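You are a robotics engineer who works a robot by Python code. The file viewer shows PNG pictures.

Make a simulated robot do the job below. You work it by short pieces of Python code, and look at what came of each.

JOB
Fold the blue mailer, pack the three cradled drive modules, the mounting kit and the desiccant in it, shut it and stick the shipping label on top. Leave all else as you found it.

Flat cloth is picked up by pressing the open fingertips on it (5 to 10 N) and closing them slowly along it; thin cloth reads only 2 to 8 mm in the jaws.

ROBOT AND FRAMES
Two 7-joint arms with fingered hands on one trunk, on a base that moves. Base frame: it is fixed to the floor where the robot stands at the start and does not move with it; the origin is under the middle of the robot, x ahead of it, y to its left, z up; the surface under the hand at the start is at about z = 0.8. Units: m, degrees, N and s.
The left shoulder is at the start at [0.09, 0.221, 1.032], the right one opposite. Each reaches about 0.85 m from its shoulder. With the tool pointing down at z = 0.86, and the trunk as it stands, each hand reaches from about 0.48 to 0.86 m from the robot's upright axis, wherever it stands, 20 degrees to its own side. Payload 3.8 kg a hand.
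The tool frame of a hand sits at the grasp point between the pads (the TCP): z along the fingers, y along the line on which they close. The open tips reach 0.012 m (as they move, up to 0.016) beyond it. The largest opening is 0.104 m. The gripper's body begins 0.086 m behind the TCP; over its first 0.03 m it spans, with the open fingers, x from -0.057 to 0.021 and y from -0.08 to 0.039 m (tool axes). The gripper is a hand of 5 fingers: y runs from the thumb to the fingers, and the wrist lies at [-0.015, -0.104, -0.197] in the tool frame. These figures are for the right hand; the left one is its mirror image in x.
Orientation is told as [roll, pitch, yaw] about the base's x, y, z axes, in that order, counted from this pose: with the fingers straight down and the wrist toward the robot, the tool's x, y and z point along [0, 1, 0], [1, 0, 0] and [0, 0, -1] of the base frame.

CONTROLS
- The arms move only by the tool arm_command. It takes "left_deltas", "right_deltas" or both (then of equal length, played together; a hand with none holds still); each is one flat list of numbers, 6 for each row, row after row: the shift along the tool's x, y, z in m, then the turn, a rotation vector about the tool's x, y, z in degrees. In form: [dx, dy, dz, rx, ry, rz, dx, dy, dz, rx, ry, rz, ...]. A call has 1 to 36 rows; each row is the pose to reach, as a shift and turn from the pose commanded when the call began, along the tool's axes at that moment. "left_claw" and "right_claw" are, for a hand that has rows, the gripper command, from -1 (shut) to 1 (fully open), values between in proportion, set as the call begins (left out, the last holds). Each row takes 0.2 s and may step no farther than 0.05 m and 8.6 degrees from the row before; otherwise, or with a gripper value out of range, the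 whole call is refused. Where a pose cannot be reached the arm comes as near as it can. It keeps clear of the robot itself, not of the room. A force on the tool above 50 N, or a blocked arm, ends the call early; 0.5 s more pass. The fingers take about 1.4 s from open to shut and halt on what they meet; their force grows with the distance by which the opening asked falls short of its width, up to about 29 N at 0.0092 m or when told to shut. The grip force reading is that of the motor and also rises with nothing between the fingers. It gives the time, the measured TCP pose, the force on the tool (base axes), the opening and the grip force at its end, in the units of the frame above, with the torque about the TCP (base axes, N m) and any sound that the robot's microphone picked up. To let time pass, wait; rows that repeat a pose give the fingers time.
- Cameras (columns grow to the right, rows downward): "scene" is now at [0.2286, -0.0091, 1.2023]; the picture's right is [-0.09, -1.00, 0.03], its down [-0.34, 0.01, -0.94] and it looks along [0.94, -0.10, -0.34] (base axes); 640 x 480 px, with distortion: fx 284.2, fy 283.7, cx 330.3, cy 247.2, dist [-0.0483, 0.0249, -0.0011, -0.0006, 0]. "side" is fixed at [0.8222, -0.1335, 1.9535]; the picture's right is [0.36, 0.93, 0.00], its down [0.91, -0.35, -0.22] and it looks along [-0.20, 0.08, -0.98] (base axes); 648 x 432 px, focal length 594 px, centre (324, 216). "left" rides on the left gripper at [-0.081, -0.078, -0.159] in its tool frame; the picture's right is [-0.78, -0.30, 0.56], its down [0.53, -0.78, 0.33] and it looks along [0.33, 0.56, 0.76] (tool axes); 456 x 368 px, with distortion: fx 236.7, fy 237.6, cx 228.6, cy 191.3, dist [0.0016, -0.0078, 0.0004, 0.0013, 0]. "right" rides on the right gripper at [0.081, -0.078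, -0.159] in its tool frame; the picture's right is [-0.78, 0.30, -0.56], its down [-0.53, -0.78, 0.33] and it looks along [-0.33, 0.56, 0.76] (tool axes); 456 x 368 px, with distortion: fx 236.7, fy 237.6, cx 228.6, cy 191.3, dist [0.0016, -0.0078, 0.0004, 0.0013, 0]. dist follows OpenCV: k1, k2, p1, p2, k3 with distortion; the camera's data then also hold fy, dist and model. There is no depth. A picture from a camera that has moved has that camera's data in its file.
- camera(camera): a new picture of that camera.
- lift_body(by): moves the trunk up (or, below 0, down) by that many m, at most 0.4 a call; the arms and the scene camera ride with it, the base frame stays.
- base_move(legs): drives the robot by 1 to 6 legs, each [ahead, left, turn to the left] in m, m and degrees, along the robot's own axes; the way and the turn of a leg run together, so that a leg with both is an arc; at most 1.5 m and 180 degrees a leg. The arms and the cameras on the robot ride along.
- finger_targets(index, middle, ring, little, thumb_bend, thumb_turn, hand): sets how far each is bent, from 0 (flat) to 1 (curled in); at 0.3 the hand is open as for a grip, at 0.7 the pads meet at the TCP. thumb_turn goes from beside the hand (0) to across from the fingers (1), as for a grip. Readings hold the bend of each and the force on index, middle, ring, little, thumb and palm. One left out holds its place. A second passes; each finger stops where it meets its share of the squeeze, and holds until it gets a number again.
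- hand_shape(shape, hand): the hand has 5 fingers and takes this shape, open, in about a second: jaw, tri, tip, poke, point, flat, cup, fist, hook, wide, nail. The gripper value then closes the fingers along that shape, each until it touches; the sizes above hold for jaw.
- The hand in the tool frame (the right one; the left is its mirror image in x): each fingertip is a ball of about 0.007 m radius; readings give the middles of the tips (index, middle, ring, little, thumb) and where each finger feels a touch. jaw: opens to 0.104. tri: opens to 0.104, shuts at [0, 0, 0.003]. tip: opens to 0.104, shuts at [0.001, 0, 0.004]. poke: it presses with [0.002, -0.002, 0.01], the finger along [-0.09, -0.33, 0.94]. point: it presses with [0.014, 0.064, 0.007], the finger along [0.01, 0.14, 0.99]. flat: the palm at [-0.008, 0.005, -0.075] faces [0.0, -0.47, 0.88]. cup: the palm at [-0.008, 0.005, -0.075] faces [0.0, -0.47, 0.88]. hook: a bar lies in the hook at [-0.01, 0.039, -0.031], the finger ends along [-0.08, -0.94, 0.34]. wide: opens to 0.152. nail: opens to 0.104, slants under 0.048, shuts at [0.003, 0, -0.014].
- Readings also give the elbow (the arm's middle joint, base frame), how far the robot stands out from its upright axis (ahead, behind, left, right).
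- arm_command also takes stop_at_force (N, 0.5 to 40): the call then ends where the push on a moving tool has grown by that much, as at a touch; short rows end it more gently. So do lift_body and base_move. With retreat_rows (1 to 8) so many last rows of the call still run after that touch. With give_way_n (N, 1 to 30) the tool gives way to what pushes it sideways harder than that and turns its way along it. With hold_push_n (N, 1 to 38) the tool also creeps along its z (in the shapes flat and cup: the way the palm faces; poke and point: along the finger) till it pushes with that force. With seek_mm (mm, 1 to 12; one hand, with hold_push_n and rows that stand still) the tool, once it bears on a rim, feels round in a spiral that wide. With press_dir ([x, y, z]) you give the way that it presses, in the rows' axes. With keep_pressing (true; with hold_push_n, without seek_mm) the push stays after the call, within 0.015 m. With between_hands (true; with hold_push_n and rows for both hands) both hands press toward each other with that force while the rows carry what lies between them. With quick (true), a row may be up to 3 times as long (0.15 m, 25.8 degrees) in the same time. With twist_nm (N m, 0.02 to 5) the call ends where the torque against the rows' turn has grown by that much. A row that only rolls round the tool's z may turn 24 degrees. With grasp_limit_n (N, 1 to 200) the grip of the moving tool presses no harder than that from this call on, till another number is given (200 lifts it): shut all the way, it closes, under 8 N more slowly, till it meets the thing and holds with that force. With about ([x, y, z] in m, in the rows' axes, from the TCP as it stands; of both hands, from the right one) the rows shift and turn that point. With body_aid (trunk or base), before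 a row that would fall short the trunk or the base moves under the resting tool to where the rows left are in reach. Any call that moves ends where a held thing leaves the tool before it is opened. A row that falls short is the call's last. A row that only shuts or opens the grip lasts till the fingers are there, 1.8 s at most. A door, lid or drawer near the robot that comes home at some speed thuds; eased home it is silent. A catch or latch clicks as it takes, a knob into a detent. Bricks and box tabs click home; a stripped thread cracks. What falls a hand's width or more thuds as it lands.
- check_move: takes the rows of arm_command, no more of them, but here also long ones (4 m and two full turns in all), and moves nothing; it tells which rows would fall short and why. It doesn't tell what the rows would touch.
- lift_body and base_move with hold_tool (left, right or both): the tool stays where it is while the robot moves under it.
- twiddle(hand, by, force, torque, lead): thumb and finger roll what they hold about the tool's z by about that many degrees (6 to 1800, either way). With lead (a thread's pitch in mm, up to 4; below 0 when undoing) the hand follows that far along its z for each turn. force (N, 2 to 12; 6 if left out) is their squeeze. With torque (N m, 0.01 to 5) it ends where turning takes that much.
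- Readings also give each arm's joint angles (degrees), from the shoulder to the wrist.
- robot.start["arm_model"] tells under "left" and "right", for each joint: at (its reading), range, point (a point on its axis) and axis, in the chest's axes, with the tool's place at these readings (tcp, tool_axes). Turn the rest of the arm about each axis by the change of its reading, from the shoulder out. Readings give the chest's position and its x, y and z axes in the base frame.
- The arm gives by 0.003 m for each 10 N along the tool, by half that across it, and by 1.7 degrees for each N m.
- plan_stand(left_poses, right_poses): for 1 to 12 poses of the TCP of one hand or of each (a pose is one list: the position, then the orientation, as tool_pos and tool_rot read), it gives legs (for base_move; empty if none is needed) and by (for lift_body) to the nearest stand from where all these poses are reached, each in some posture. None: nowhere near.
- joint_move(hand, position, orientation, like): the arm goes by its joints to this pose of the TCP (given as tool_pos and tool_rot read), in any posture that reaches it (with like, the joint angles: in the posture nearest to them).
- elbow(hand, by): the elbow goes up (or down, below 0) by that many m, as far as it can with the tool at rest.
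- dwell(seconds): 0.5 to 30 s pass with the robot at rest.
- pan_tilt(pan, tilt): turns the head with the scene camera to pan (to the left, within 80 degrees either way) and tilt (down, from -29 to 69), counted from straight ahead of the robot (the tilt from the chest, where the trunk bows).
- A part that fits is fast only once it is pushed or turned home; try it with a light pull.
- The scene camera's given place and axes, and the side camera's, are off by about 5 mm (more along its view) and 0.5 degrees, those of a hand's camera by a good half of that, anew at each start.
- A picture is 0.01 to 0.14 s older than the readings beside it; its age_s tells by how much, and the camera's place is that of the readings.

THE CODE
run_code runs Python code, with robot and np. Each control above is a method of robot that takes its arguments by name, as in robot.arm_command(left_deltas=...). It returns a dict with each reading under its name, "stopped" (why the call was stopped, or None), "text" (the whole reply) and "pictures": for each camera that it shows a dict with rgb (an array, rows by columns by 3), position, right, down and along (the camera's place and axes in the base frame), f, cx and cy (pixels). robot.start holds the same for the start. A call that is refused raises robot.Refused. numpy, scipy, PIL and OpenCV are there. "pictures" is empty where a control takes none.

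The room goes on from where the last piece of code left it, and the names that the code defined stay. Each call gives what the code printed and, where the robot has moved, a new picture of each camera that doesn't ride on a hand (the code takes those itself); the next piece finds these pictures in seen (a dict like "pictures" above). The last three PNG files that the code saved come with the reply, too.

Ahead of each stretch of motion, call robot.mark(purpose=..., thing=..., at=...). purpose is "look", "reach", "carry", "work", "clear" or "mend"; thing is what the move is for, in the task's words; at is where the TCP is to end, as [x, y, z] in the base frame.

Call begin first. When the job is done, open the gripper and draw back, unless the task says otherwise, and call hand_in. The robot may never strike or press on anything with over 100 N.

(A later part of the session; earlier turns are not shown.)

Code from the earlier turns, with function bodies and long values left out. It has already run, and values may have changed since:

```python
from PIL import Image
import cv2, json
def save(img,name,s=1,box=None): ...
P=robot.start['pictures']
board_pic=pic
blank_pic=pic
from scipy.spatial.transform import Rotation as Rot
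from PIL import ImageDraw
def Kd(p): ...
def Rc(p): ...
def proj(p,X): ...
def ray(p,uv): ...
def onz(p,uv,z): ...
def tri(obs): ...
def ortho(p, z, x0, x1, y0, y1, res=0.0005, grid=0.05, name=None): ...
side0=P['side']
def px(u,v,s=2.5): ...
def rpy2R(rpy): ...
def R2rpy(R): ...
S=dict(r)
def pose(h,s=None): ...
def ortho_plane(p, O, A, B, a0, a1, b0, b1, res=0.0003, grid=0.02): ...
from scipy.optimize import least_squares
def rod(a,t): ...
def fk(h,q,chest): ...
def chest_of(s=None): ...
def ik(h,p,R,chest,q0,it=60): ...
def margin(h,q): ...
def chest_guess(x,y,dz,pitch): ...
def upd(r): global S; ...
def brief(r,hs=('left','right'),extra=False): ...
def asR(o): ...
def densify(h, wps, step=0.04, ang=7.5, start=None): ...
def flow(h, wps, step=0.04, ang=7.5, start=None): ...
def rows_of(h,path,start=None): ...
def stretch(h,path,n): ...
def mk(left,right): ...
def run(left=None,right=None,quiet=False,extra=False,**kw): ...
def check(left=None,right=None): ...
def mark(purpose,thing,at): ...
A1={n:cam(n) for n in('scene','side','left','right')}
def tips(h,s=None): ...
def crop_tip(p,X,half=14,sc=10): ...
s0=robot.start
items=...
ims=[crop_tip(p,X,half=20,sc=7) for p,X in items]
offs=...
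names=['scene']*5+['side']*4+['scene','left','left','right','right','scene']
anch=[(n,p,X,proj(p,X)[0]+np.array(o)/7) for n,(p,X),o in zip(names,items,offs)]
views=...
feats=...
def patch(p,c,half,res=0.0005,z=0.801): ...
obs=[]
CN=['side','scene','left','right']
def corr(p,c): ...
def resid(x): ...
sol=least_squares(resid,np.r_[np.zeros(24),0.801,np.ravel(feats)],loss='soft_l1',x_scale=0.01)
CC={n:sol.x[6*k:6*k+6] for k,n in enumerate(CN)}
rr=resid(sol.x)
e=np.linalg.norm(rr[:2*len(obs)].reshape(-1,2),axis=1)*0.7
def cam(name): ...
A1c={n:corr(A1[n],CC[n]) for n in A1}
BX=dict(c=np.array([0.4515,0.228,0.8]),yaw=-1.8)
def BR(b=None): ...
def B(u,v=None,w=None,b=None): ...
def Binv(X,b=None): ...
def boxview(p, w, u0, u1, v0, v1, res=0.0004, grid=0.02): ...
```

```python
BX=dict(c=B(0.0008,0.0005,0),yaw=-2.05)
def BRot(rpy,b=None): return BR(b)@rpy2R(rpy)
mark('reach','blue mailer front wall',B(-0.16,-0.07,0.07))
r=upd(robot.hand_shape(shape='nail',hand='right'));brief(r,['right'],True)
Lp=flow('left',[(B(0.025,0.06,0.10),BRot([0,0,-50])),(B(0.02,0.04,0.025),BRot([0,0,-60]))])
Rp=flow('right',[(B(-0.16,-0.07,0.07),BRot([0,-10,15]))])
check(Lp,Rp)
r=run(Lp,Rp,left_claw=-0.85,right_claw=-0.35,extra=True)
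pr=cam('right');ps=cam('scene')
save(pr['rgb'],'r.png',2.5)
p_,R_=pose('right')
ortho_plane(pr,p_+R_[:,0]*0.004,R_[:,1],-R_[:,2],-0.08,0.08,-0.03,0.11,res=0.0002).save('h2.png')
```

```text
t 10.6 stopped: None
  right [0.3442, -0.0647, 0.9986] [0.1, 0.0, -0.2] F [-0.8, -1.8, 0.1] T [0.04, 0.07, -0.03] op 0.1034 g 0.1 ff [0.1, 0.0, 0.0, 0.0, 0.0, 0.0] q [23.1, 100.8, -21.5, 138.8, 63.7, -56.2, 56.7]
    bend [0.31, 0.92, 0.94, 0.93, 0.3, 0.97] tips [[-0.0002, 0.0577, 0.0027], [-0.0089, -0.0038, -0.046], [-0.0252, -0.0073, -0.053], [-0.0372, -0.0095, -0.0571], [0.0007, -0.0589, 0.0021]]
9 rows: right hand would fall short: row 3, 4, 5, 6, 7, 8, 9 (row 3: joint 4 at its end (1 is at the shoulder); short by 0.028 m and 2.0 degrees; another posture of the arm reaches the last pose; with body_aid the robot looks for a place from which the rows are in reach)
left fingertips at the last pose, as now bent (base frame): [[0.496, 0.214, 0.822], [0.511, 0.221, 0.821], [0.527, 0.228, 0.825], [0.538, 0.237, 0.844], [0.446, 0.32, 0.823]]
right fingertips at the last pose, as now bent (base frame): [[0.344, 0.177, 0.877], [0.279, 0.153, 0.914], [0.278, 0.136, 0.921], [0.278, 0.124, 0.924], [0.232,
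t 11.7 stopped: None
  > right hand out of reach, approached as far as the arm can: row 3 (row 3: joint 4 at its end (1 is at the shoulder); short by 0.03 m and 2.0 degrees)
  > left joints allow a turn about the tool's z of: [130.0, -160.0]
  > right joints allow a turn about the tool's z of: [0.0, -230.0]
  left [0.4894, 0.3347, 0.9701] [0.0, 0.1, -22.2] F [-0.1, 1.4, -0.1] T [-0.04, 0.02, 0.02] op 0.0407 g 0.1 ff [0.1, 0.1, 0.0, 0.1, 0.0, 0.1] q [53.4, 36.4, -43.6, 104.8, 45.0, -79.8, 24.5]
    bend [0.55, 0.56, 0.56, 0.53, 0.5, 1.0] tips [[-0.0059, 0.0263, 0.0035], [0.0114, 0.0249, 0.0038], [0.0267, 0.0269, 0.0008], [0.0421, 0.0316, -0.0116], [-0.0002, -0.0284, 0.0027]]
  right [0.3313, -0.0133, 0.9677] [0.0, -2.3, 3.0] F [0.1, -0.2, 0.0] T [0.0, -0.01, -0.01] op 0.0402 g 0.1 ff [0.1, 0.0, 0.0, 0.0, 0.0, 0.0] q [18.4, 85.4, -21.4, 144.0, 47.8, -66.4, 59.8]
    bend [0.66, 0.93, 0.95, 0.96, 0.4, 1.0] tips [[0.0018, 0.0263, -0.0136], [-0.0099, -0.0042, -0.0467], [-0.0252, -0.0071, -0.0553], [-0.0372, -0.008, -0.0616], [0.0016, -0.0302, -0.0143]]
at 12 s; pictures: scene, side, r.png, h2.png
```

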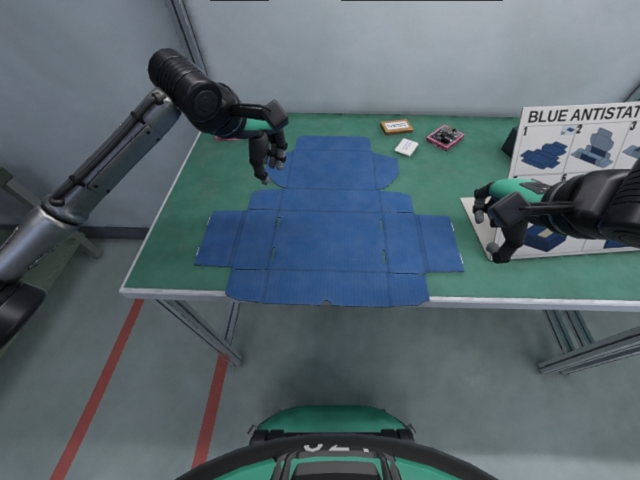

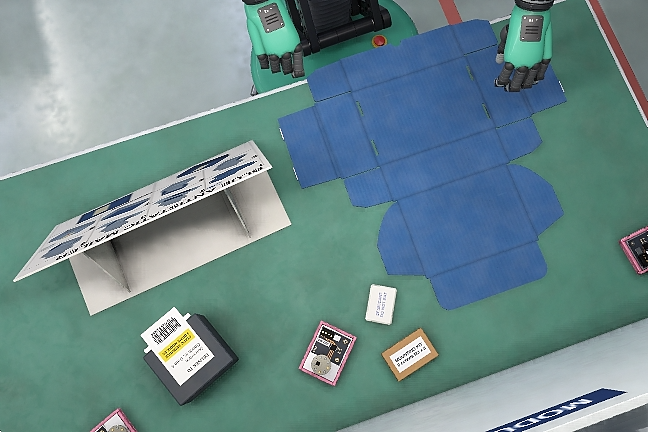

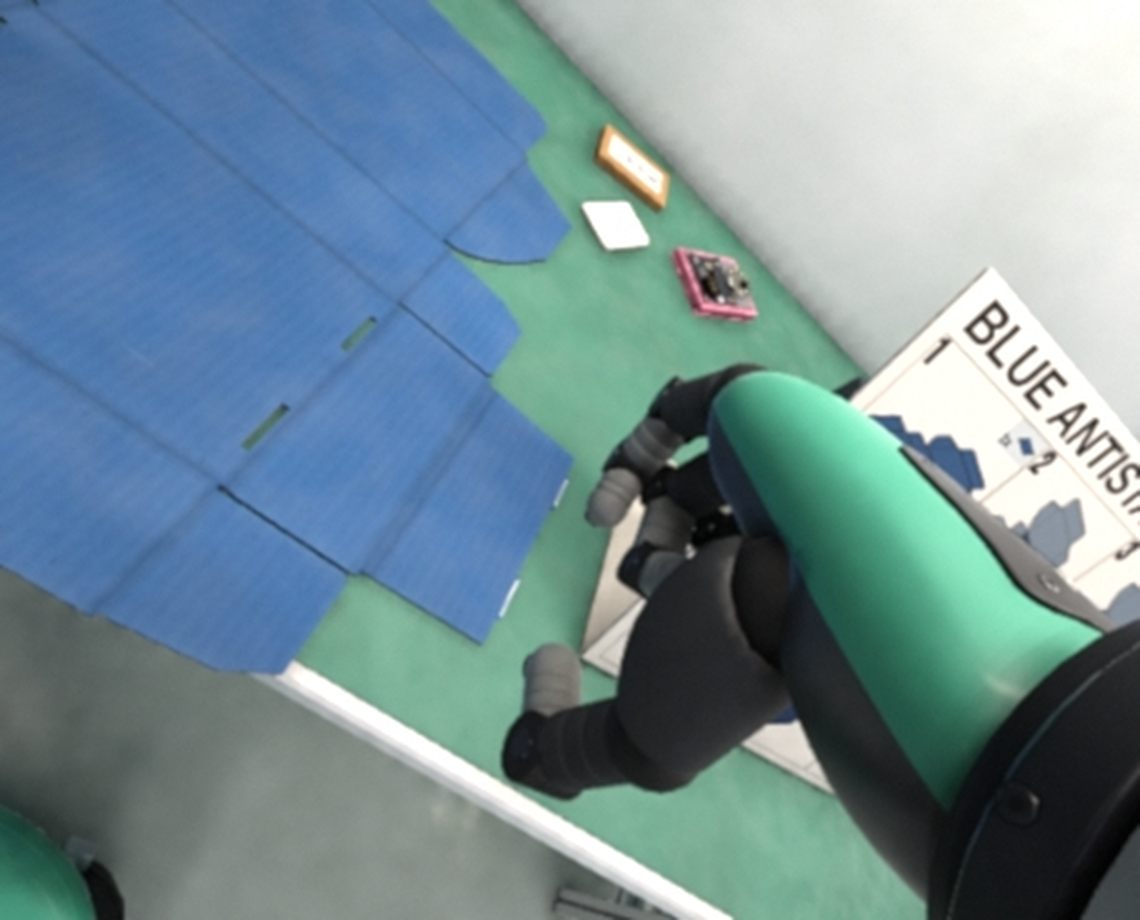

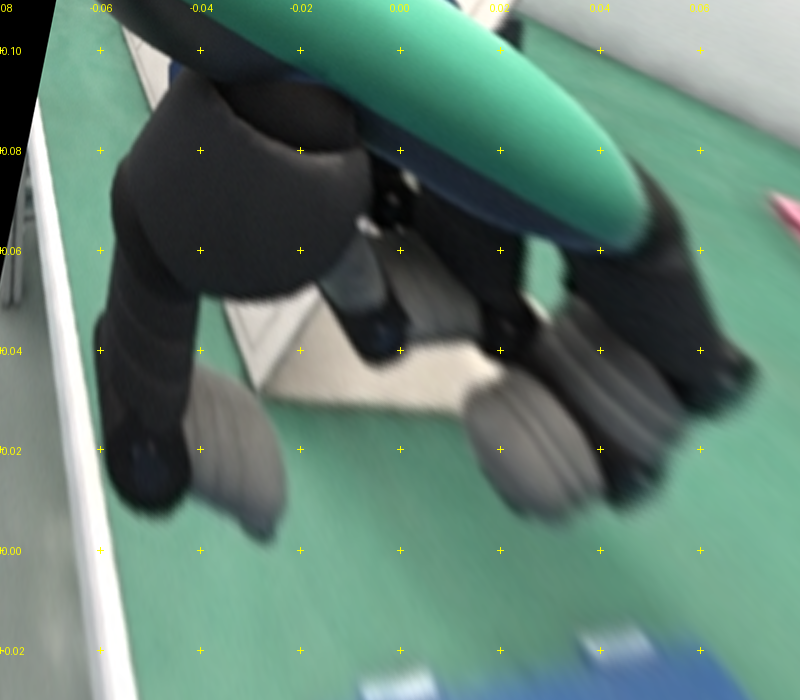

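```python
ANG=dict(front=0,back=0,eFL=0,eFR=0,eBL=0,eBR=0,sL=0,tL=0,iL=0,sR=0,tR=0,iR=0,lid=0,dL=0,dR=0,tuck=0)
HU,HV,HE=0.0842,0.128,0.1248
def Tm(R=np.eye(3),t=(0,0,0)): T=np.eye(4);T[:3,:3]=R;T[:3,3]=t;return T
def rx(a): return Rot.from_euler('x',a,degrees=True).as_matrix()
def ry(a): return Rot.from_euler('y',a,degrees=True).as_matrix()
def rz(a): return Rot.from_euler('z',a,degrees=True).as_matrix()
def frames(A=None,b=None):
    # every panel frame: x outward from its crease, y along the crease, z the inner face normal
    A={**ANG,**(A or {})};b=b or BX
    T0=Tm(BR(b)@b.get('tilt',np.eye(3)),b['c']+[0,0,0.001]);F={'base':T0}
    def ch(T,t,d,a): return T@Tm(rz(d)@ry(-a),t)
    F['front']=ch(T0,(-HU,0,0),180,A['front']);F['back']=ch(T0,(HU,0,0),0,A['back'])
    F['eFL']=ch(F['front'],(0,-HE,0),-90,A['eFL']);F['eFR']=ch(F['front'],(0,HE,0),90,A['eFR'])
    F['eBL']=ch(F['back'],(0,HE,0),90,A['eBL']);F['eBR']=ch(F['back'],(0,-HE,0),-90,A['eBR'])
    for s,g in(('L',1),('R',-1)):
        F['s'+s]=ch(T0,(0,g*HV,0),90*g,A['s'+s]);F['t'+s]=ch(F['s'+s],(0.0785,0,0),0,A['t'+s]);F['i'+s]=ch(F['t'+s],(0.007,0,0),0,A['i'+s])
    F['lid']=ch(F['back'],(0.0785,0,0),0,A['lid']);F['tuck']=ch(F['lid'],(0.164,0,0),0,A['tuck'])
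    F['dL']=ch(F['lid'],(0,0.1175,0),90,A['dL']);F['dR']=ch(F['lid'],(0,-0.1175,0),-90,A['dR'])
    return F
ear=np.array([(0,0.003),(0.0797,0.003),(0.0797,0.060),(0.055,0.0715),(0,0.0765)])
dust=np.array([(0,0.002),(0.015,0.007),(0.032,0.018),(0.048,0.038),(0.069,0.073),(0.069,0.134),(0,0.157)])
fy=np.array([1,-1])
rect=lambda l,h:np.array([(0,-h),(l,-h),(l,h),(0,h)])
inn=np.array([(0,-0.082),(0.076,-0.079),(0.076,0.079),(0,0.082)])
POLY=dict(base=np.array([(-HU,-HV),(HU,-HV),(HU,HV),(-HU,HV)]),front=rect(0.077,HE),back=rect(0.0785,HE),eFL=ear,eFR=ear*fy,eBL=ear*fy,eBR=ear,
 sL=rect(0.0785,0.085),sR=rect(0.0785,0.085),tL=rect(0.007,0.082),tR=rect(0.007,0.082),iL=inn,iR=inn,lid=rect(0.164,0.1175),
 tuck=np.array([(0,-0.113),(0.055,-0.113),(0.066,-0.108),(0.071,-0.097),(0.071,0.097),(0.066,0.108),(0.055,0.113),(0,0.113)]),dL=dust*fy,dR=dust)
def PP(name,x,y,z=0,A=None,b=None): return (frames(A,b)[name]@np.array([x,y,z,1]))[:3]
def polys(A=None,b=None):
    F=frames(A,b);return {k:np.c_[POLY[k],np.zeros(len(POLY[k]))]@F[k][:3,:3].T+F[k][:3,3] for k in POLY}
def overlay(p,A=None,b=None,s=3,box=None,name=None,pts=None,draw=True,gamma=1.0):
    if box is None:
        uv=proj(p,np.vstack(list(polys(A,b).values())));H,W=p['rgb'].shape[:2]
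        box=(int(max(0,uv[:,0].min()-25)),int(max(0,uv[:,1].min()-25)),int(min(W,uv[:,0].max()+25)),int(min(H,uv[:,1].max()+25)))
    I=Image.fromarray((255*(np.asarray(p['rgb'])/255.)**gamma).astype(np.uint8)).crop(box);I=I.resize((int(I.width*s),int(I.height*s)),Image.BICUBIC);D=ImageDraw.Draw(I)
    f=lambda X:(proj(p,X)-box[:2]+0.5)*s-0.5
    if draw:
      for k,Q in polys(A,b).items():
        for i in range(len(Q)):
            n=max(2,int(np.linalg.norm(Q[i]-Q[i-1])/0.004))
            for u,v in f(np.linspace(Q[i-1],Q[i],n)): D.rectangle([u-.5,v-.5,u+.5,v+.5],fill=(255,220,0))
    if pts is not None:
        for u,v in f(pts): D.ellipse([u-3,v-3,u+3,v+3],outline=(255,0,0))
    if name:I.save(name)
    I.info['box']=box
    return I
def hcat(ims,name):
    H=max(i.height for i in ims);O=Image.new('RGB',(sum(i.width for i in ims),H));x=0
    for i in ims:O.paste(i,(x,0));x+=i.width
    O.save(name)
def chain(m,tip,L,sgn):
    # planar chain with equal joint bends from m to tip
    d=np.linalg.norm(tip-m);e=(tip-m)/d;n=np.cross([1,0,0],e);n=n/np.linalg.norm(n)*sgn
    best=None
    for a in np.radians(np.arange(0,110,2)):
        z=np.cumsum([l*np.exp(1j*a*i) for i,l in enumerate(L)])
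        if best is None or abs(abs(z[-1])-d)<best[0]:best=(abs(abs(z[-1])-d),z)
    z=best[1];z=z/z[-1]*d
    return [m]+[m+e*q.real+n*q.imag for q in z]
def hand_spheres(h,ft):
    ft=np.array(ft,float).copy();g=1 if h=='right' else -1;ft[:,0]*=g
    o=[]
    def cap(a,b,r0,r1,tag):
        a,b=np.array(a,float),np.array(b,float);n=max(2,int(np.linalg.norm(a-b)/(0.8*min(r0,r1)))+1)
        for t in np.linspace(0,1,n):o.append((a+(b-a)*t,r0+(r1-r0)*t,tag))
    M=np.array([(0.009,0.033,-0.07),(-0.011,0.034,-0.071),(-0.029,0.03,-0.074),(-0.046,0.023,-0.079)])
    for i,nm in enumerate(['index','middle','ring','little']):
        cap((M[i,0]*0.6-0.006,-0.055,-0.12),M[i]+[0,-0.004,-0.003],0.018,0.013,'palm')
        c=chain(M[i],ft[i],np.array([0.04,0.025,0.018])*(0.88 if i==3 else 1),1)
        cap(c[0],c[1],0.010,0.009,nm+'1');cap(c[1],c[2],0.009,0.008,nm+'2');cap(c[2],c[3],0.008,0.007,nm+'3')
    c=chain(np.array([0,-0.024,-0.085]),ft[4],[0.042,0.032,0.022],-1)
    cap(c[0],c[1],0.018,0.014,'thumb1');cap(c[1],c[2],0.011,0.009,'thumb2');cap(c[2],c[3],0.009,0.007,'thumb3')
    cap((-0.015,-0.068,-0.148),(-0.015,-0.09,-0.178),0.036,0.038,'wrist');o.append((np.array([-0.015,-0.104,-0.197]),0.048,'wrist'))
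    o.append((np.array([0.085,-0.085,-0.169]),0.026,'cam'));cap((0.02,-0.085,-0.17),(0.07,-0.085,-0.17),0.01,0.01,'cam')
    C=np.array([x[0] for x in o]);C[:,0]*=g
    return C,np.array([x[1] for x in o]),np.array([x[2] for x in o])
def dist_poly(X,T,poly):
    l=(X-T[:3,3])@T[:3,:3];q=l[:,:2];a=poly;e=np.roll(poly,-1,0)-a
    t=np.clip(((q[:,None]-a)*e).sum(2)/(e*e).sum(1),0,1)
    d=np.linalg.norm(q[:,None]-a-t[...,None]*e,axis=2).min(1)
    cr=e[None,:,0]*(q[:,None]-a)[...,1]-e[None,:,1]*(q[:,None]-a)[...,0]
    d[(cr>=0).all(1)|(cr<=0).all(1)]=0
    return np.hypot(d,l[:,2])-0.001
o_=np.array([0.388,-0.122,0.8]);ex=np.array([0.538,-0.110,1.06])-o_;Lb=np.linalg.norm(ex);ex/=Lb;ey=np.array([0.027,-0.414,0]);ey-=ex*(ex@ey);ey/=np.linalg.norm(ey)
BOARD=(Tm(np.c_[ex,ey,np.cross(ex,ey)],o_),np.array([(0,0),(Lb,0),(Lb,0.425),(0,0.425)]))
PLATE=(Tm(rz(3.7),(0.388,-0.122,0.802)),np.array([(0,0),(0.197,0),(0.197,-0.42),(0,-0.42)]))
TABLE=(Tm(rz(-2.3),(0.311,0.233,0.799)),np.array([(0,0.41),(0.68,0.41),(0.68,-1),(0,-1)]))
def world_sph(h,p,R,HS,q=None):
    X=p+HS[0]@R.T;r,t=HS[1],HS[2]
    if q is not None:
        pts=fk(h,q,chest_of())[2];ts=np.linspace(0.15,1,8)
        X=np.vstack([X,pts[5]+(pts[3]-pts[5])*ts[:,None]]);r=np.r_[r,0.032+0.018*ts];t=np.r_[t,['forearm']*8]
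    return X,r,t
def clear(h,p,R,HS,A=None,b=None,thr=0.008,q=None,other=None):
    X,r,t=world_sph(h,p,R,HS,q);F=frames(A,b);o=[]
    for k,(T,pl) in {**{k:(F[k],POLY[k]) for k in POLY},'board':BOARD,'plate':PLATE,'table':TABLE}.items():
        d=dist_poly(X,T,pl)-r
        lim=thr+(0.015 if k=='board' else 0)
        for tag in dict.fromkeys(t[d<lim]): o.append('%s-%s:%.0f'%(tag,k,1000*d[t==tag].min()))
    if other is not None:
        d=np.linalg.norm(X[:,None]-other[0][None],axis=2)-r[:,None]-other[1][None];i,j=np.unravel_index(d.argmin(),d.shape)
        if d.min()<0.04:o.append('OTHER %s-%s:%.0f'%(t[i],other[2][j],1000*d.min()))
    return ' '.join(o)
def curHS(h): return hand_spheres(h,S[h+'_fingertips'])
def cur_sph(h): return world_sph(h,*pose(h),curHS(h),S[h+'_joint angles'])
def sim(h,path,HS=None,As=None,other=None,thr=0.008,every=1,q0=None):
    HS=HS or curHS(h);q=q0 if q0 is not None else S[h+'_joint angles']
    for i,(p,R) in enumerate(path):
        q,e=ik(h,p,R,chest_of(),q);A=As[i] if isinstance(As,list) else As
        m=margin(h,q);c=clear(h,p,R,HS,A,thr=thr,q=q,other=other)
        if (i%every==0 or i==len(path)-1) and (c or e>1e-3 or m.min()<6 or i==len(path)-1):print(i,Binv(p).round(3),'e%.0f'%(e*1000),'j%d:%.0f'%(m.argmin()+1,m.min()),c)
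    return q
def run(left=None,right=None,quiet=False,extra=False,nocheck=False,**kw):
    a,n=mk(left,right)
    assert n<=36,n
    if not nocheck:
        t=robot.check_move(**a)['text']
        if 'fall short' in t: raise RuntimeError(t[:500])
    r=upd(robot.arm_command(**a,**kw))
    if not quiet: brief(r,[h for h,x in(('left',left),('right',right)) if x],extra)
    return r
def at_tip(X,R,tip): return np.array(X)-asR(R)@np.array(tip)
ps=cam('scene');pr=cam('right')
HSr=curHS('right');X,rr,tt=world_sph('right',*pose('right'),HSr)
I1=overlay(ps,s=2.5,box=(140,20,640,330),pts=np.vstack([X,cur_sph('left')[0]]),name='a.png')
overlay(pr,s=2.5,box=(0,0,456,368),pts=X,name='b.png');
```

```text
at 12 s; pictures: a.png, b.png
```

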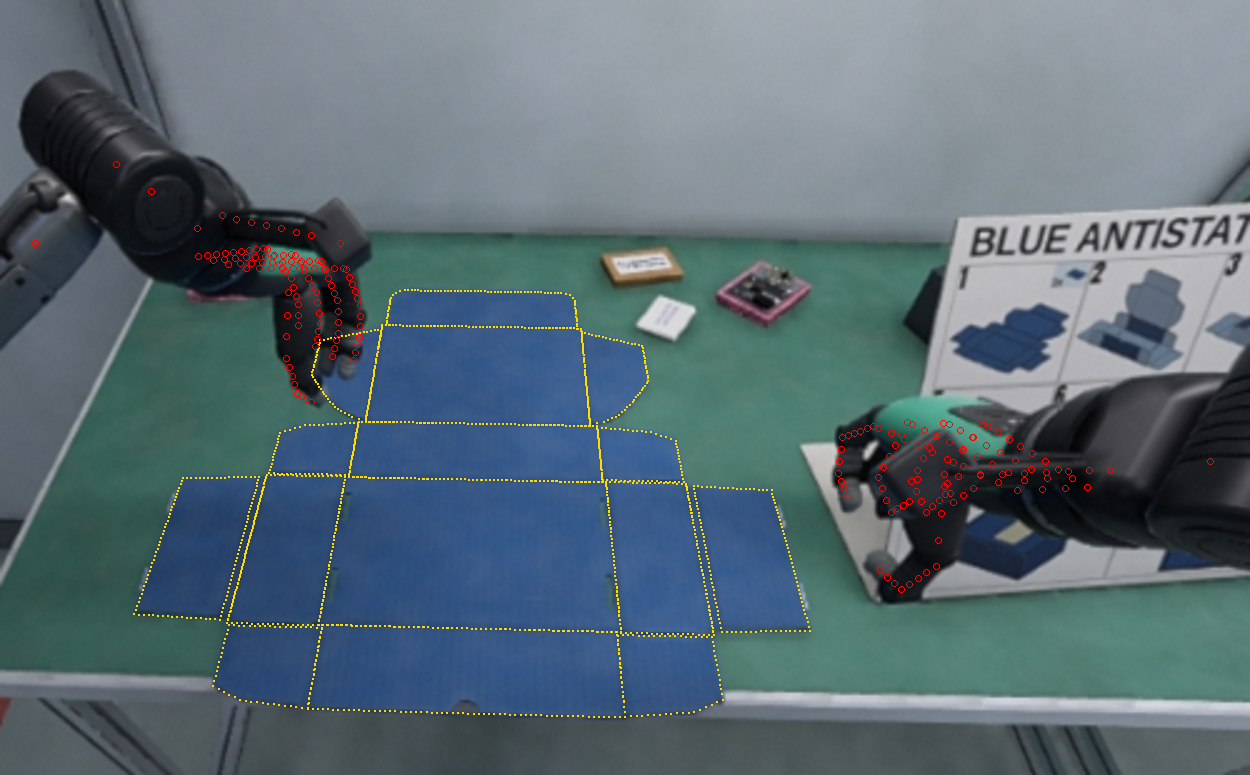

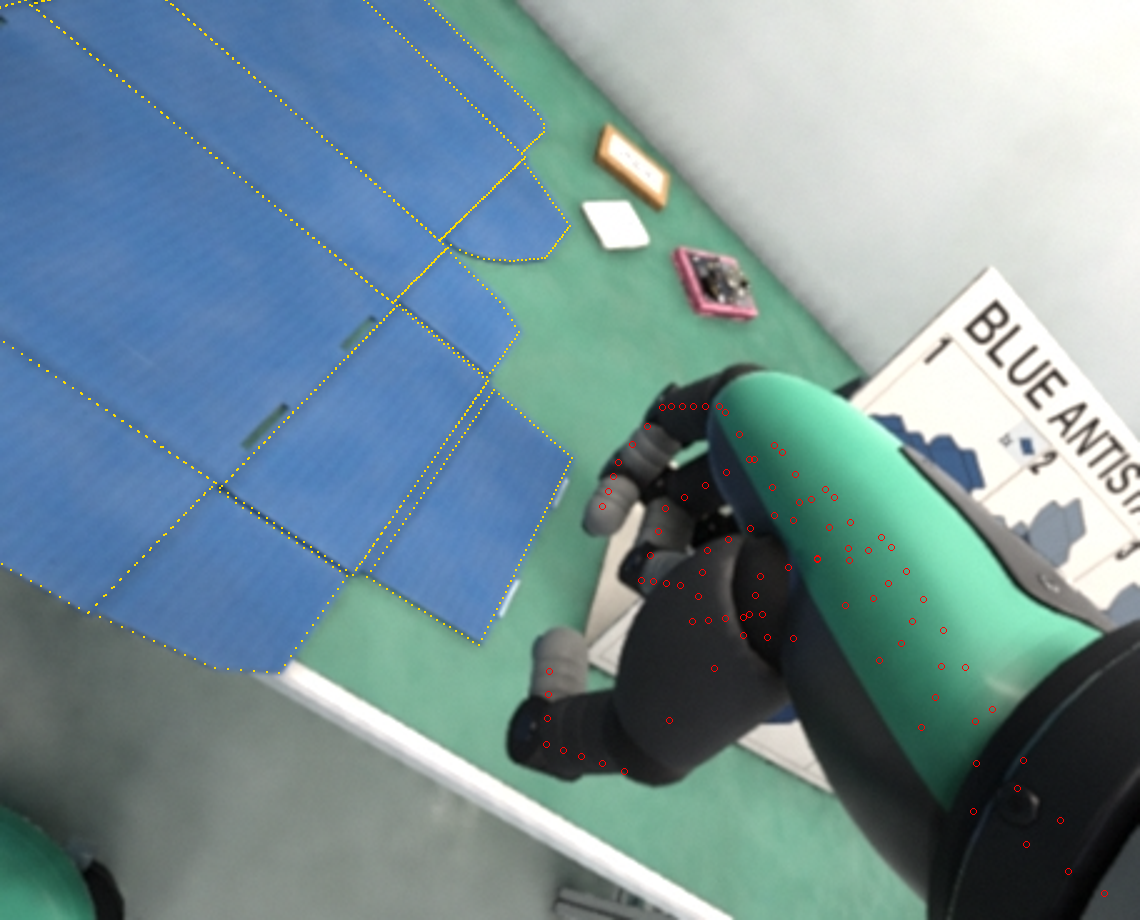

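```python
def cam(name):
    r=robot.camera(camera=name);upd({k:v for k,v in r.items() if k not in('text','stopped')});p=r['pictures'][name];q=corr(p,CC[name]);q['name']=name;return q
def world_sph(h,p,R,HS,q=None):
    X=p+HS[0]@R.T;r,t=HS[1],HS[2]
    if q is not None:
        _,_,pts,axs=fk(h,q,chest_of());ts=np.linspace(0.15,1,8)
        el=pts[3];W=pts[5]
        X=np.vstack([X,W+(el-W)*ts[:,None],W+axs[5]*0.035,W-axs[5]*0.035]);r=np.r_[r,0.036+0.018*ts,0.038,0.038];t=np.r_[t,['forearm']*8,['wrist']*2]
    return X,r,t
_=cam('scene');print(S['right_fingertips'],S['left_fingertips'],S['right_opening'])
TH=np.array(S['right_fingertips'][4])
def front_pose(a,rad=0.067,v=-0.07,off=0.008,pitch=None,yaw=25):
    X=PP('front',rad,-v,-off,dict(front=a))
    R=BRot([0,np.interp(a,[0,110],[-32,0]) if pitch is None else pitch,yaw]);return at_tip(X,R,TH),R
Rf=front_pose(0)[1]
wp=[(B(-0.115,-0.17,0.10),BRot([0,-10,20])),(at_tip(B(-0.178,-0.075,0.02),Rf,TH),Rf)]
Rp=flow('right',wp);q=sim('right',Rp)
Lp=flow('left',[(B(0.025,0.06,0.08),BRot([0,0,-55])),(B(0.02,0.04,0.025),BRot([0,0,-60]))]);ql=sim('left',Lp)
oth=world_sph('left',B(0.02,0.04,0.012),BRot([0,0,-60]),curHS('left'),ql)
P2=densify('right',[(at_tip(B(-0.176,-0.07,-0.012),Rf,TH),Rf),(at_tip(B(-0.153,-0.07,-0.012),Rf,TH),Rf)],step=0.012,start=Rp[-1])
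print('under');q=sim('right',P2,q0=q,other=oth)
angs=list(range(0,116,10));print('arc')
q=sim('right',[front_pose(a) for a in angs],As=[dict(front=a) for a in angs],q0=q,other=oth)
check(Lp+[Lp[-1]]*(len(Rp)-len(Lp)+len(P2)+12),Rp+P2+[front_pose(a) for a in angs]);
```

```text
[[0.0018, 0.0263, -0.0136], [-0.0099, -0.0042, -0.0467], [-0.0252, -0.0071, -0.0553], [-0.0372, -0.008, -0.0616], [0.0016, -0.0302, -0.0143]] [[-0.0059, 0.0263, 0.0035], [0.0114, 0.0249, 0.0038], [0.0267, 0.0269, 0.0008], [0.0421, 0.0316, -0.0116], [-0.0002, -0.0284, 0.0027]] 0.0402
0 [-0.113 -0.217  0.14 ] e4 j4:1 
1 [-0.114 -0.187  0.114] e0 j4:1 
2 [-0.116 -0.156  0.089] e0 j4:3 
3 [-0.123 -0.125  0.066] e0 j4:5 
5 [-0.147 -0.062  0.024] e0 j4:14 
6 [0.02  0.04  0.025] e0 j2:51 
under
1 [-0.146 -0.059  0.003] e0 j4:18 thumb3-front:8
2 [-0.145 -0.057 -0.008] e0 j4:20 middle2-front:7 middle3-front:7
3 [-0.134 -0.057 -0.008] e0 j4:21 middle2-front:7 middle3-front:7 thumb3-front:5
4 [-0.122 -0.057 -0.008] e0 j4:23 middle2-front:7 middle3-front:7 thumb2-front:8 thumb3-front:5 thumb3-table:8
arc
0 [-0.12  -0.057 -0.003] e0 j4:22 thumb2-front:4 thumb3-front:-0 thumb3-table:3
1 [-0.121 -0.057  0.007] e0 j4:19 thumb2-front:5 thumb3-front:-0 thumb3-table:3
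2 [-0.119 -0.057  0.017] e0 j4:17 thumb2-front:7 thumb3-front:0
3 [-0.115 -0.057  0.026] e0 j4:15 thumb3-front:0
4 [-0.11  -0.057  0.035] e0 j4:15 thumb3-front:0
5 [-0.103 -0.057  0.043] e0 j4:15 thumb3-front:-0
6 [-0.094 -0.058  0.049] e0 j4:16 thumb3-front:0
7 [-0.085 -0.058  0.053] e0 j4:18 thumb3-front:0
8 [-0.074 -0.058  0.056] e0 j4:20 thumb3-front:-0
9 [-0.063 -0.058  0.057] e0 j4:23 thumb3-front:-0
10 [-0.052 -0.058  0.056] e0 j4:27 thumb3-front:-0 OTHER index1-palm:32
11 [-0.041 -0.059  0.052] e0 j4:31 thumb3-front:-0 OTHER index1-palm:24
23 rows: every row is in reach
left fingertips at the last pose, as now bent (base frame): [[0.474, 0.254, 0.82], [0.489, 0.263, 0.821], [0.503, 0.27, 0.825], [0.519, 0.274, 0.837], [0.466, 0.282, 0.822]]
right fingertips at the last pose, as now bent (base frame): [[0.426, 0.182, 0.87], [0.41, 0.162, 0.903], [0.413, 0.146, 0.911], [0.417, 0.135, 0.917], [0.388, 0.164, 0.87]]
at 12 s; pictures: scene, side
```

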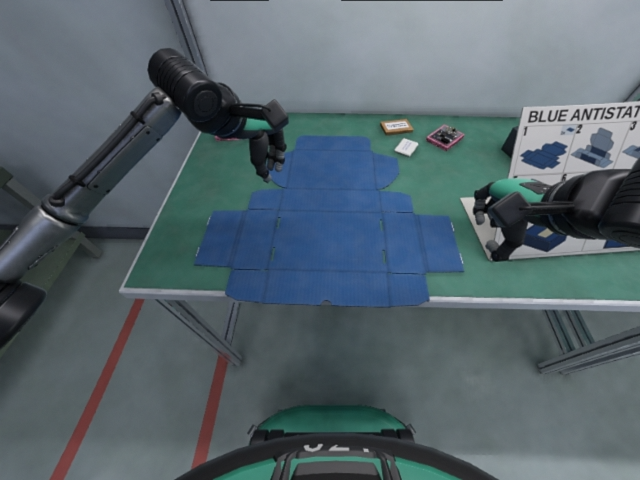

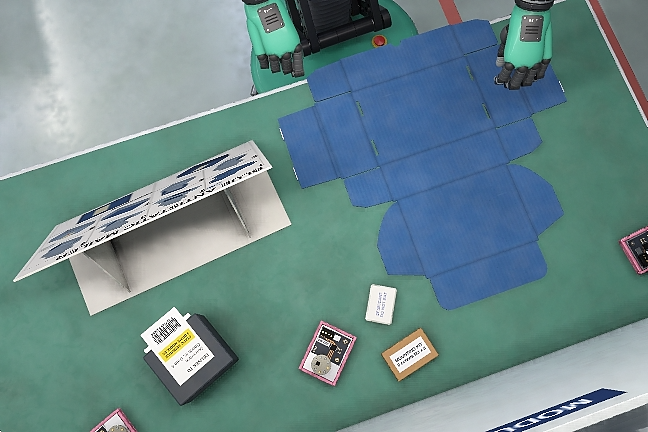

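```python
TH=np.array([0.0016,-0.0265,-0.0143])
def front_pose(a,rad=0.067,v=-0.07,off=0.008,yaw=25):
    X=PP('front',rad,-v,-off,dict(front=a))
    R=BRot([0,np.interp(a,[0,110],[-30,0]),yaw]);return at_tip(X,R,TH),R
Rf=front_pose(0)[1]
Rp=flow('right',[(B(-0.108,-0.17,0.095),BRot([0,-8,20])),(at_tip(B(-0.178,-0.075,0.015),Rf,TH),Rf)])
Lp=flow('left',[(B(0.025,0.065,0.08),BRot([0,0,-55])),(B(0.02,0.055,0.022),BRot([0,0,-60]))])
mark('reach','blue mailer base (hold) and front wall',B(0.02,0.055,0.013))
r=run(Lp,Rp,extra=True)
r=run(left=[pose('left')]*6,hold_push_n=8,keep_pressing=True)
pr=cam('right');overlay(pr,s=2.5,box=(0,0,456,368),name='b.png');
```

```text
t 14.6 stopped: None
  > left joints allow a turn about the tool's z of: [70.0, -160.0]
  > right joints allow a turn about the tool's z of: [60.0, -90.0]
  left [0.474, 0.2824, 0.8226] [0.1, 0.2, -62.0] F [-0.3, 0.2, 0.0] T [-0.04, 0.01, 0.01] op 0.0069 g 0.1 ff [0.0, 0.0, 0.0, 0.0, 0.0, 0.1] q [46.6, 29.5, -50.3, 84.5, 64.3, -60.9, -27.2]
    bend [0.67, 0.67, 0.67, 0.67, 0.67, 1.0] tips [[-0.0065, 0.0104, 0.004], [0.0118, 0.0108, 0.0037], [0.0268, 0.0114, 0.0009], [0.0436, 0.0139, -0.0122], [0.0003, -0.0122, 0.0035]]
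  right [0.3009, 0.1696, 0.8207] [0.3, -29.8, 22.9] F [-0.5, 0.6, 0.5] T [0.03, 0.02, 0.01] op 0.0347 g 0.0 ff [0.0, 0.1, 0.0, 0.0, 0.1, 0.1] q [-6.7, 45.2, -46.1, 130.4, -35.6, -39.6, 63.4]
    bend [0.68, 0.93, 0.95, 0.96, 0.48, 1.0] tips [[0.002, 0.024, -0.0135], [-0.0099, -0.0042, -0.0467], [-0.0252, -0.0071, -0.0553], [-0.0367, -0.0084, -0.0621], [0.0009, -0.0245, -0.0151]]
t 16.0 stopped: None
  > left joints allow a turn about the tool's z of: [70.0, -180.0]
  left [0.4735, 0.2831, 0.8155] [0.2, 0.1, -62.0] F [-1.4, 1.0, 8.4] T [0.07, 0.11, 0.0] op 0.0073 g 0.0 ff [0.8, 0.1, 0.1, 0.1, 7.3, 0.0] q [46.3, 29.0, -50.4, 83.1, 64.3, -60.0, -28.1]
at 16 s; pictures: scene, side, b.png
```

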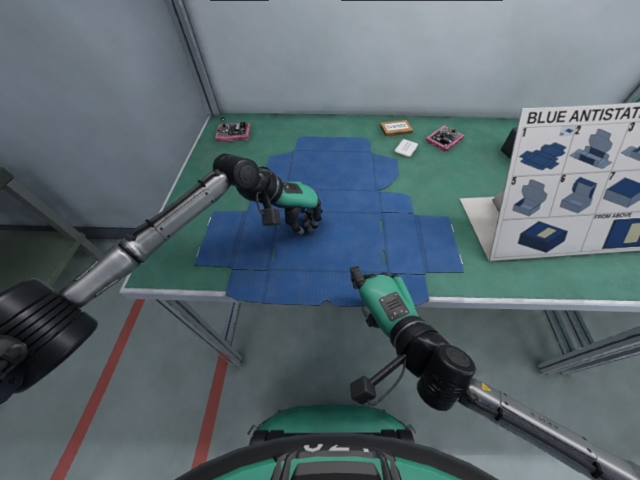

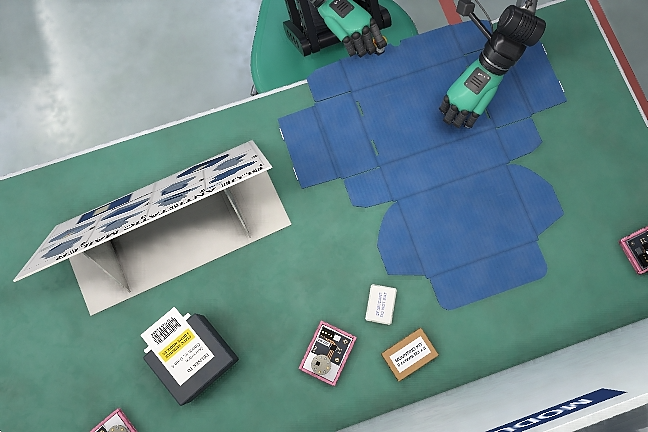

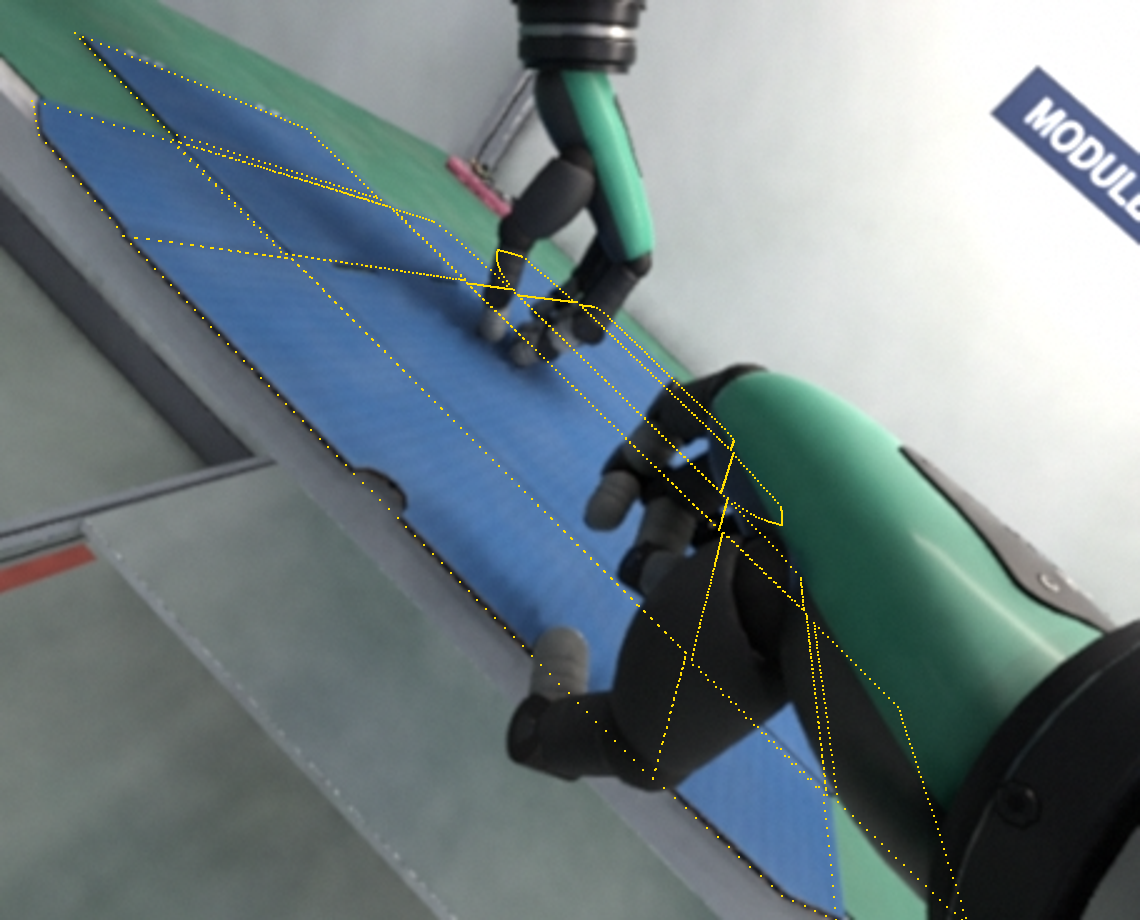

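```python
TH=np.array(S['right_fingertips'][4])
P2=flow('right',[(at_tip(B(-0.177,-0.072,-0.008),Rf,TH),Rf),(at_tip(B(-0.168,-0.07,-0.012),Rf,TH),Rf),(at_tip(B(-0.155,-0.07,-0.011),Rf,TH),Rf)],step=0.009)
mark('work','blue mailer front wall',front_pose(50)[0])
path=P2+[front_pose(a,rad=np.interp(a,[0,30],[0.070,0.066])) for a in (3,10,18,26,34,42,50)]
r=run(right=path,stop_at_force=8)
pr=cam('right');overlay(pr,dict(front=50),s=2.5,box=(0,0,456,368),name='b.png');
```

```text
t 20.9 stopped: None
  > right joints allow a turn about the tool's z of: [100.0, -290.0]
  right [0.3408, 0.1733, 0.8367] [0.0, -16.5, 23.0] F [-4.7, -1.6, -3.1] T [0.1, -0.11, -0.02] op 0.034 g 0.0 ff [0.0, 0.0, 0.1, 0.0, 5.1, 0.0] q [13.8, 42.9, -50.0, 129.0, -2.4, -56.5, 46.6]
at 21 s; pictures: scene, side, b.png
```

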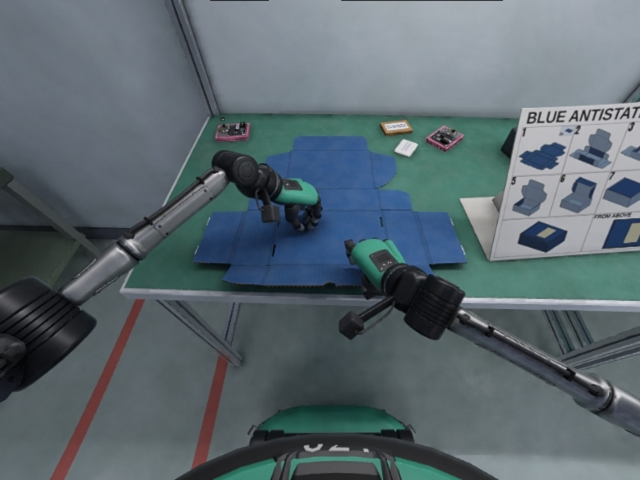

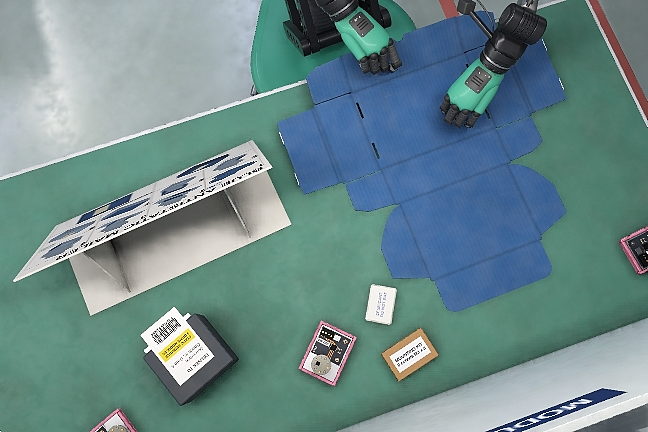

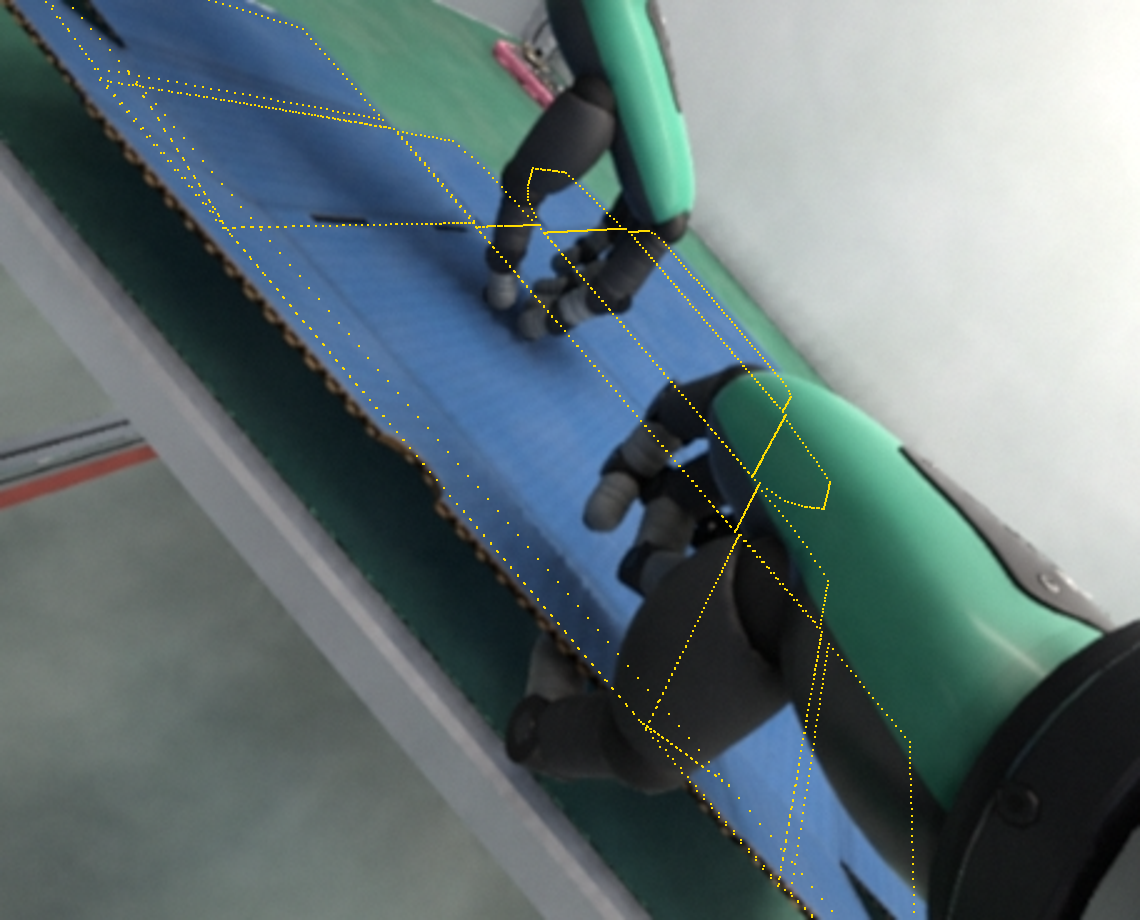

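```python
from scipy.ndimage import map_coordinates
EDG=[]
for k,Q in POLY.items():
    if k[0]=='t' and k!='tuck': continue
    for i in range(len(Q)):
        a,b_=Q[i-1],Q[i];L_=np.linalg.norm(b_-a)
        if k!='base' and abs(a[0])<1e-9 and abs(b_[0])<1e-9 and k not in('iL','iR'): 
            if k in('front','back','sL','sR'): continue
        n=max(1,int(L_/0.008))
        for t in (np.arange(n)+0.5)/n: EDG.append((k,a+(b_-a)*t,(b_-a)/L_))
EK=np.array([e[0] for e in EDG]);EX=np.array([e[1] for e in EDG]);ED=np.array([e[2] for e in EDG])
def edge_pts(A,b):
    F=frames(A,b);X=np.zeros((len(EDG),3));D=X.copy()
    for k in POLY:
        m=EK==k;T=F[k];X[m]=EX[m]@T[:3,:2].T+T[:3,3];D[m]=ED[m]@T[:3,:2].T
    return X,D,F
def visible(p,X,F,sph):
    c=p['position'];V=X-c;vis=np.ones(len(X),bool)
    for k,T in list(F.items())+[('board',BOARD[0])]:
        pl=POLY[k] if k!='board' else BOARD[1]
        n=T[:3,2];den=V@n;t=((T[:3,3]-c)@n)/np.where(abs(den)<1e-9,1e-9,den)
        H=c+V*t[:,None];ins=dist_poly(H,T,pl)<-0.00099
        vis&=~(ins&(t>0)&((1-t)*np.linalg.norm(V,axis=1)>0.006))
    Ln=np.linalg.norm(V,axis=1);U=V/Ln[:,None];C=sph[0]-c;tt=U@C.T;d2=(C*C).sum(1)[None]-tt**2
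    far=np.linalg.norm(C,axis=1)>sph[1]+0.02
    vis&=~((d2<(sph[1]+0.006)[None]**2)&(tt>0)&(tt<Ln[:,None]+0.01)&far[None]).any(1)
    return vis
def allsph():
    a,b=cur_sph('left'),cur_sph('right');return np.vstack([a[0],b[0]]),np.r_[a[1],b[1]]
def fit(pics,A,b,free,pose_free='xyy',ranges=(0.012,0.008,0.005,0.003,0.003),verbose=True):
    A={**ANG,**A};b=dict(b);sph=allsph();tilt0=Rot.from_matrix(b.get('tilt',np.eye(3))).as_rotvec()
    def un(x):
        A2=dict(A);b2=dict(b)
        for i,k in enumerate(free):A2[k]=A[k]+x[6+i]*10
        if pose_free:
            b2['c']=b['c']+np.array([x[0],x[1],x[2] if pose_free=='all' else 0])*0.01;b2['yaw']=b['yaw']+x[3]*3
            if pose_free=='all': b2['tilt']=Rot.from_rotvec(tilt0+np.array([x[4],x[5],0])*0.05).as_matrix()
        return A2,b2
    fe=[]
    for p in pics:
        I=cv2.GaussianBlur(np.asarray(p['rgb']).astype(np.float32),(0,0),0.8);L=I.sum(2)+15
        fe.append([5*(I[...,2]-I[...,1])/L,3*(I[...,2]-I[...,0])/L,np.log(L)])
    x=np.zeros(6+len(free))
    for rg in ranges:
        X,D,F=edge_pts(*un(x));M=[]
        for p,f in zip(pics,fe):
            uv=proj(p,X);H,W=f[0].shape;dep=(X-p['position'])@p['along']
            ok=visible(p,X,F,sph)&(uv[:,0]>6)&(uv[:,0]<W-6)&(uv[:,1]>6)&(uv[:,1]<H-6)&(dep>0.25*np.linalg.norm(X-p['position'],axis=1)/0.5*1.1)
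            tg=proj(p,X+D*0.002)-uv;tg/=np.linalg.norm(tg,axis=1,keepdims=True)+1e-9;nr=tg[:,::-1]*[1,-1]
            sc=p['f']/np.maximum(dep,0.05);ss=np.linspace(-1,1,25);rp=np.maximum(rg*sc,2)
            Q=uv[:,None]+nr[:,None]*(ss[None]*rp[:,None])[...,None];G=0
            for ch in f:
                g=0
                for tt in(-1.5,0,1.5):
                    Q2=Q+tg[:,None]*tt
                    g=g+map_coordinates(ch,[(Q2+nr[:,None])[...,1],(Q2+nr[:,None])[...,0]],order=1)-map_coordinates(ch,[(Q2-nr[:,None])[...,1],(Q2-nr[:,None])[...,0]],order=1)
                G=G+(g/3)**2
            G=np.sqrt(G);Gw=G*(1-0.4*ss**2);j=Gw.argmax(1);gm=G[np.arange(len(j)),j]
            ok&=(gm>0.09)&(j>0)&(j<24)
            M.append((ok,Q[np.arange(len(j)),j],nr,np.minimum(gm/0.3,1)/np.maximum(0.7,0.0012*sc)))
        def res(x):
            X=edge_pts(*un(x))[0]
            return np.concatenate([((proj(p,X[ok])-q[ok])*nr[ok]).sum(1)*w[ok] for p,(ok,q,nr,w) in zip(pics,M)]+[x*0.5])
        so=least_squares(res,x,loss='cauchy',f_scale=1.0,max_nfev=15,diff_step=None);x=so.x
    A2,b2=un(x)
    if verbose: print('c',b2['c'],'yaw %.2f'%b2['yaw'],'tilt',np.degrees(Rot.from_matrix(b2.get('tilt',np.eye(3))).as_rotvec()).round(1),{k:round(float(A2[k]),1) for k in free},'n',[int(m[0].sum()) for m in M],'med %.2f'%np.median(abs(so.fun)))
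    return A2,b2
def pics(names=('scene','side','left','right')): return [cam(n) for n in names]
def show(ps,A=None,b=None,name='a.png',draw=True,s=None,gamma=0.8):
    ims=[]
    for p in ps:
        I=overlay(p,A,b,s=1,draw=False);k=s or min(4,760/max(I.size))
        ims.append(overlay(p,A,b,s=k,draw=draw,gamma=gamma))
    hcat(ims,name)
PS=pics()
b0=dict(BX);b0['tilt']=Rot.from_rotvec(np.radians([0,5,0])).as_matrix();b0['c']=BX['c']+[0.006,0,0.008];b0['yaw']=-1
A_,b_=fit(PS,dict(front=30,back=5),b0,['front','back','sL','sR','lid'],'all',ranges=(0.015,0.012,0.008,0.005,0.003,0.003))
show(PS[:2],A_,b_);show(PS[2:],A_,b_,'b.png');print(S['left_contact_force'],S['left_tool_pos'],S['left_finger forces'])
```

```text
c [0.4571 0.2258 0.81  ] yaw -0.44 tilt [-0.   5.5  0. ] {'front': 24.6, 'back': 5.8, 'sL': 0.7, 'sR': -0.1, 'lid': -0.5} n [262, 468, 126, 107] med 0.37
[4.3, -1.7, 10.0] [0.4773, 0.2815, 0.8231] [2.6, 0.1, 0.0, 0.1, 7.6, 0.0]
at 21 s; pictures: a.png, b.png
```

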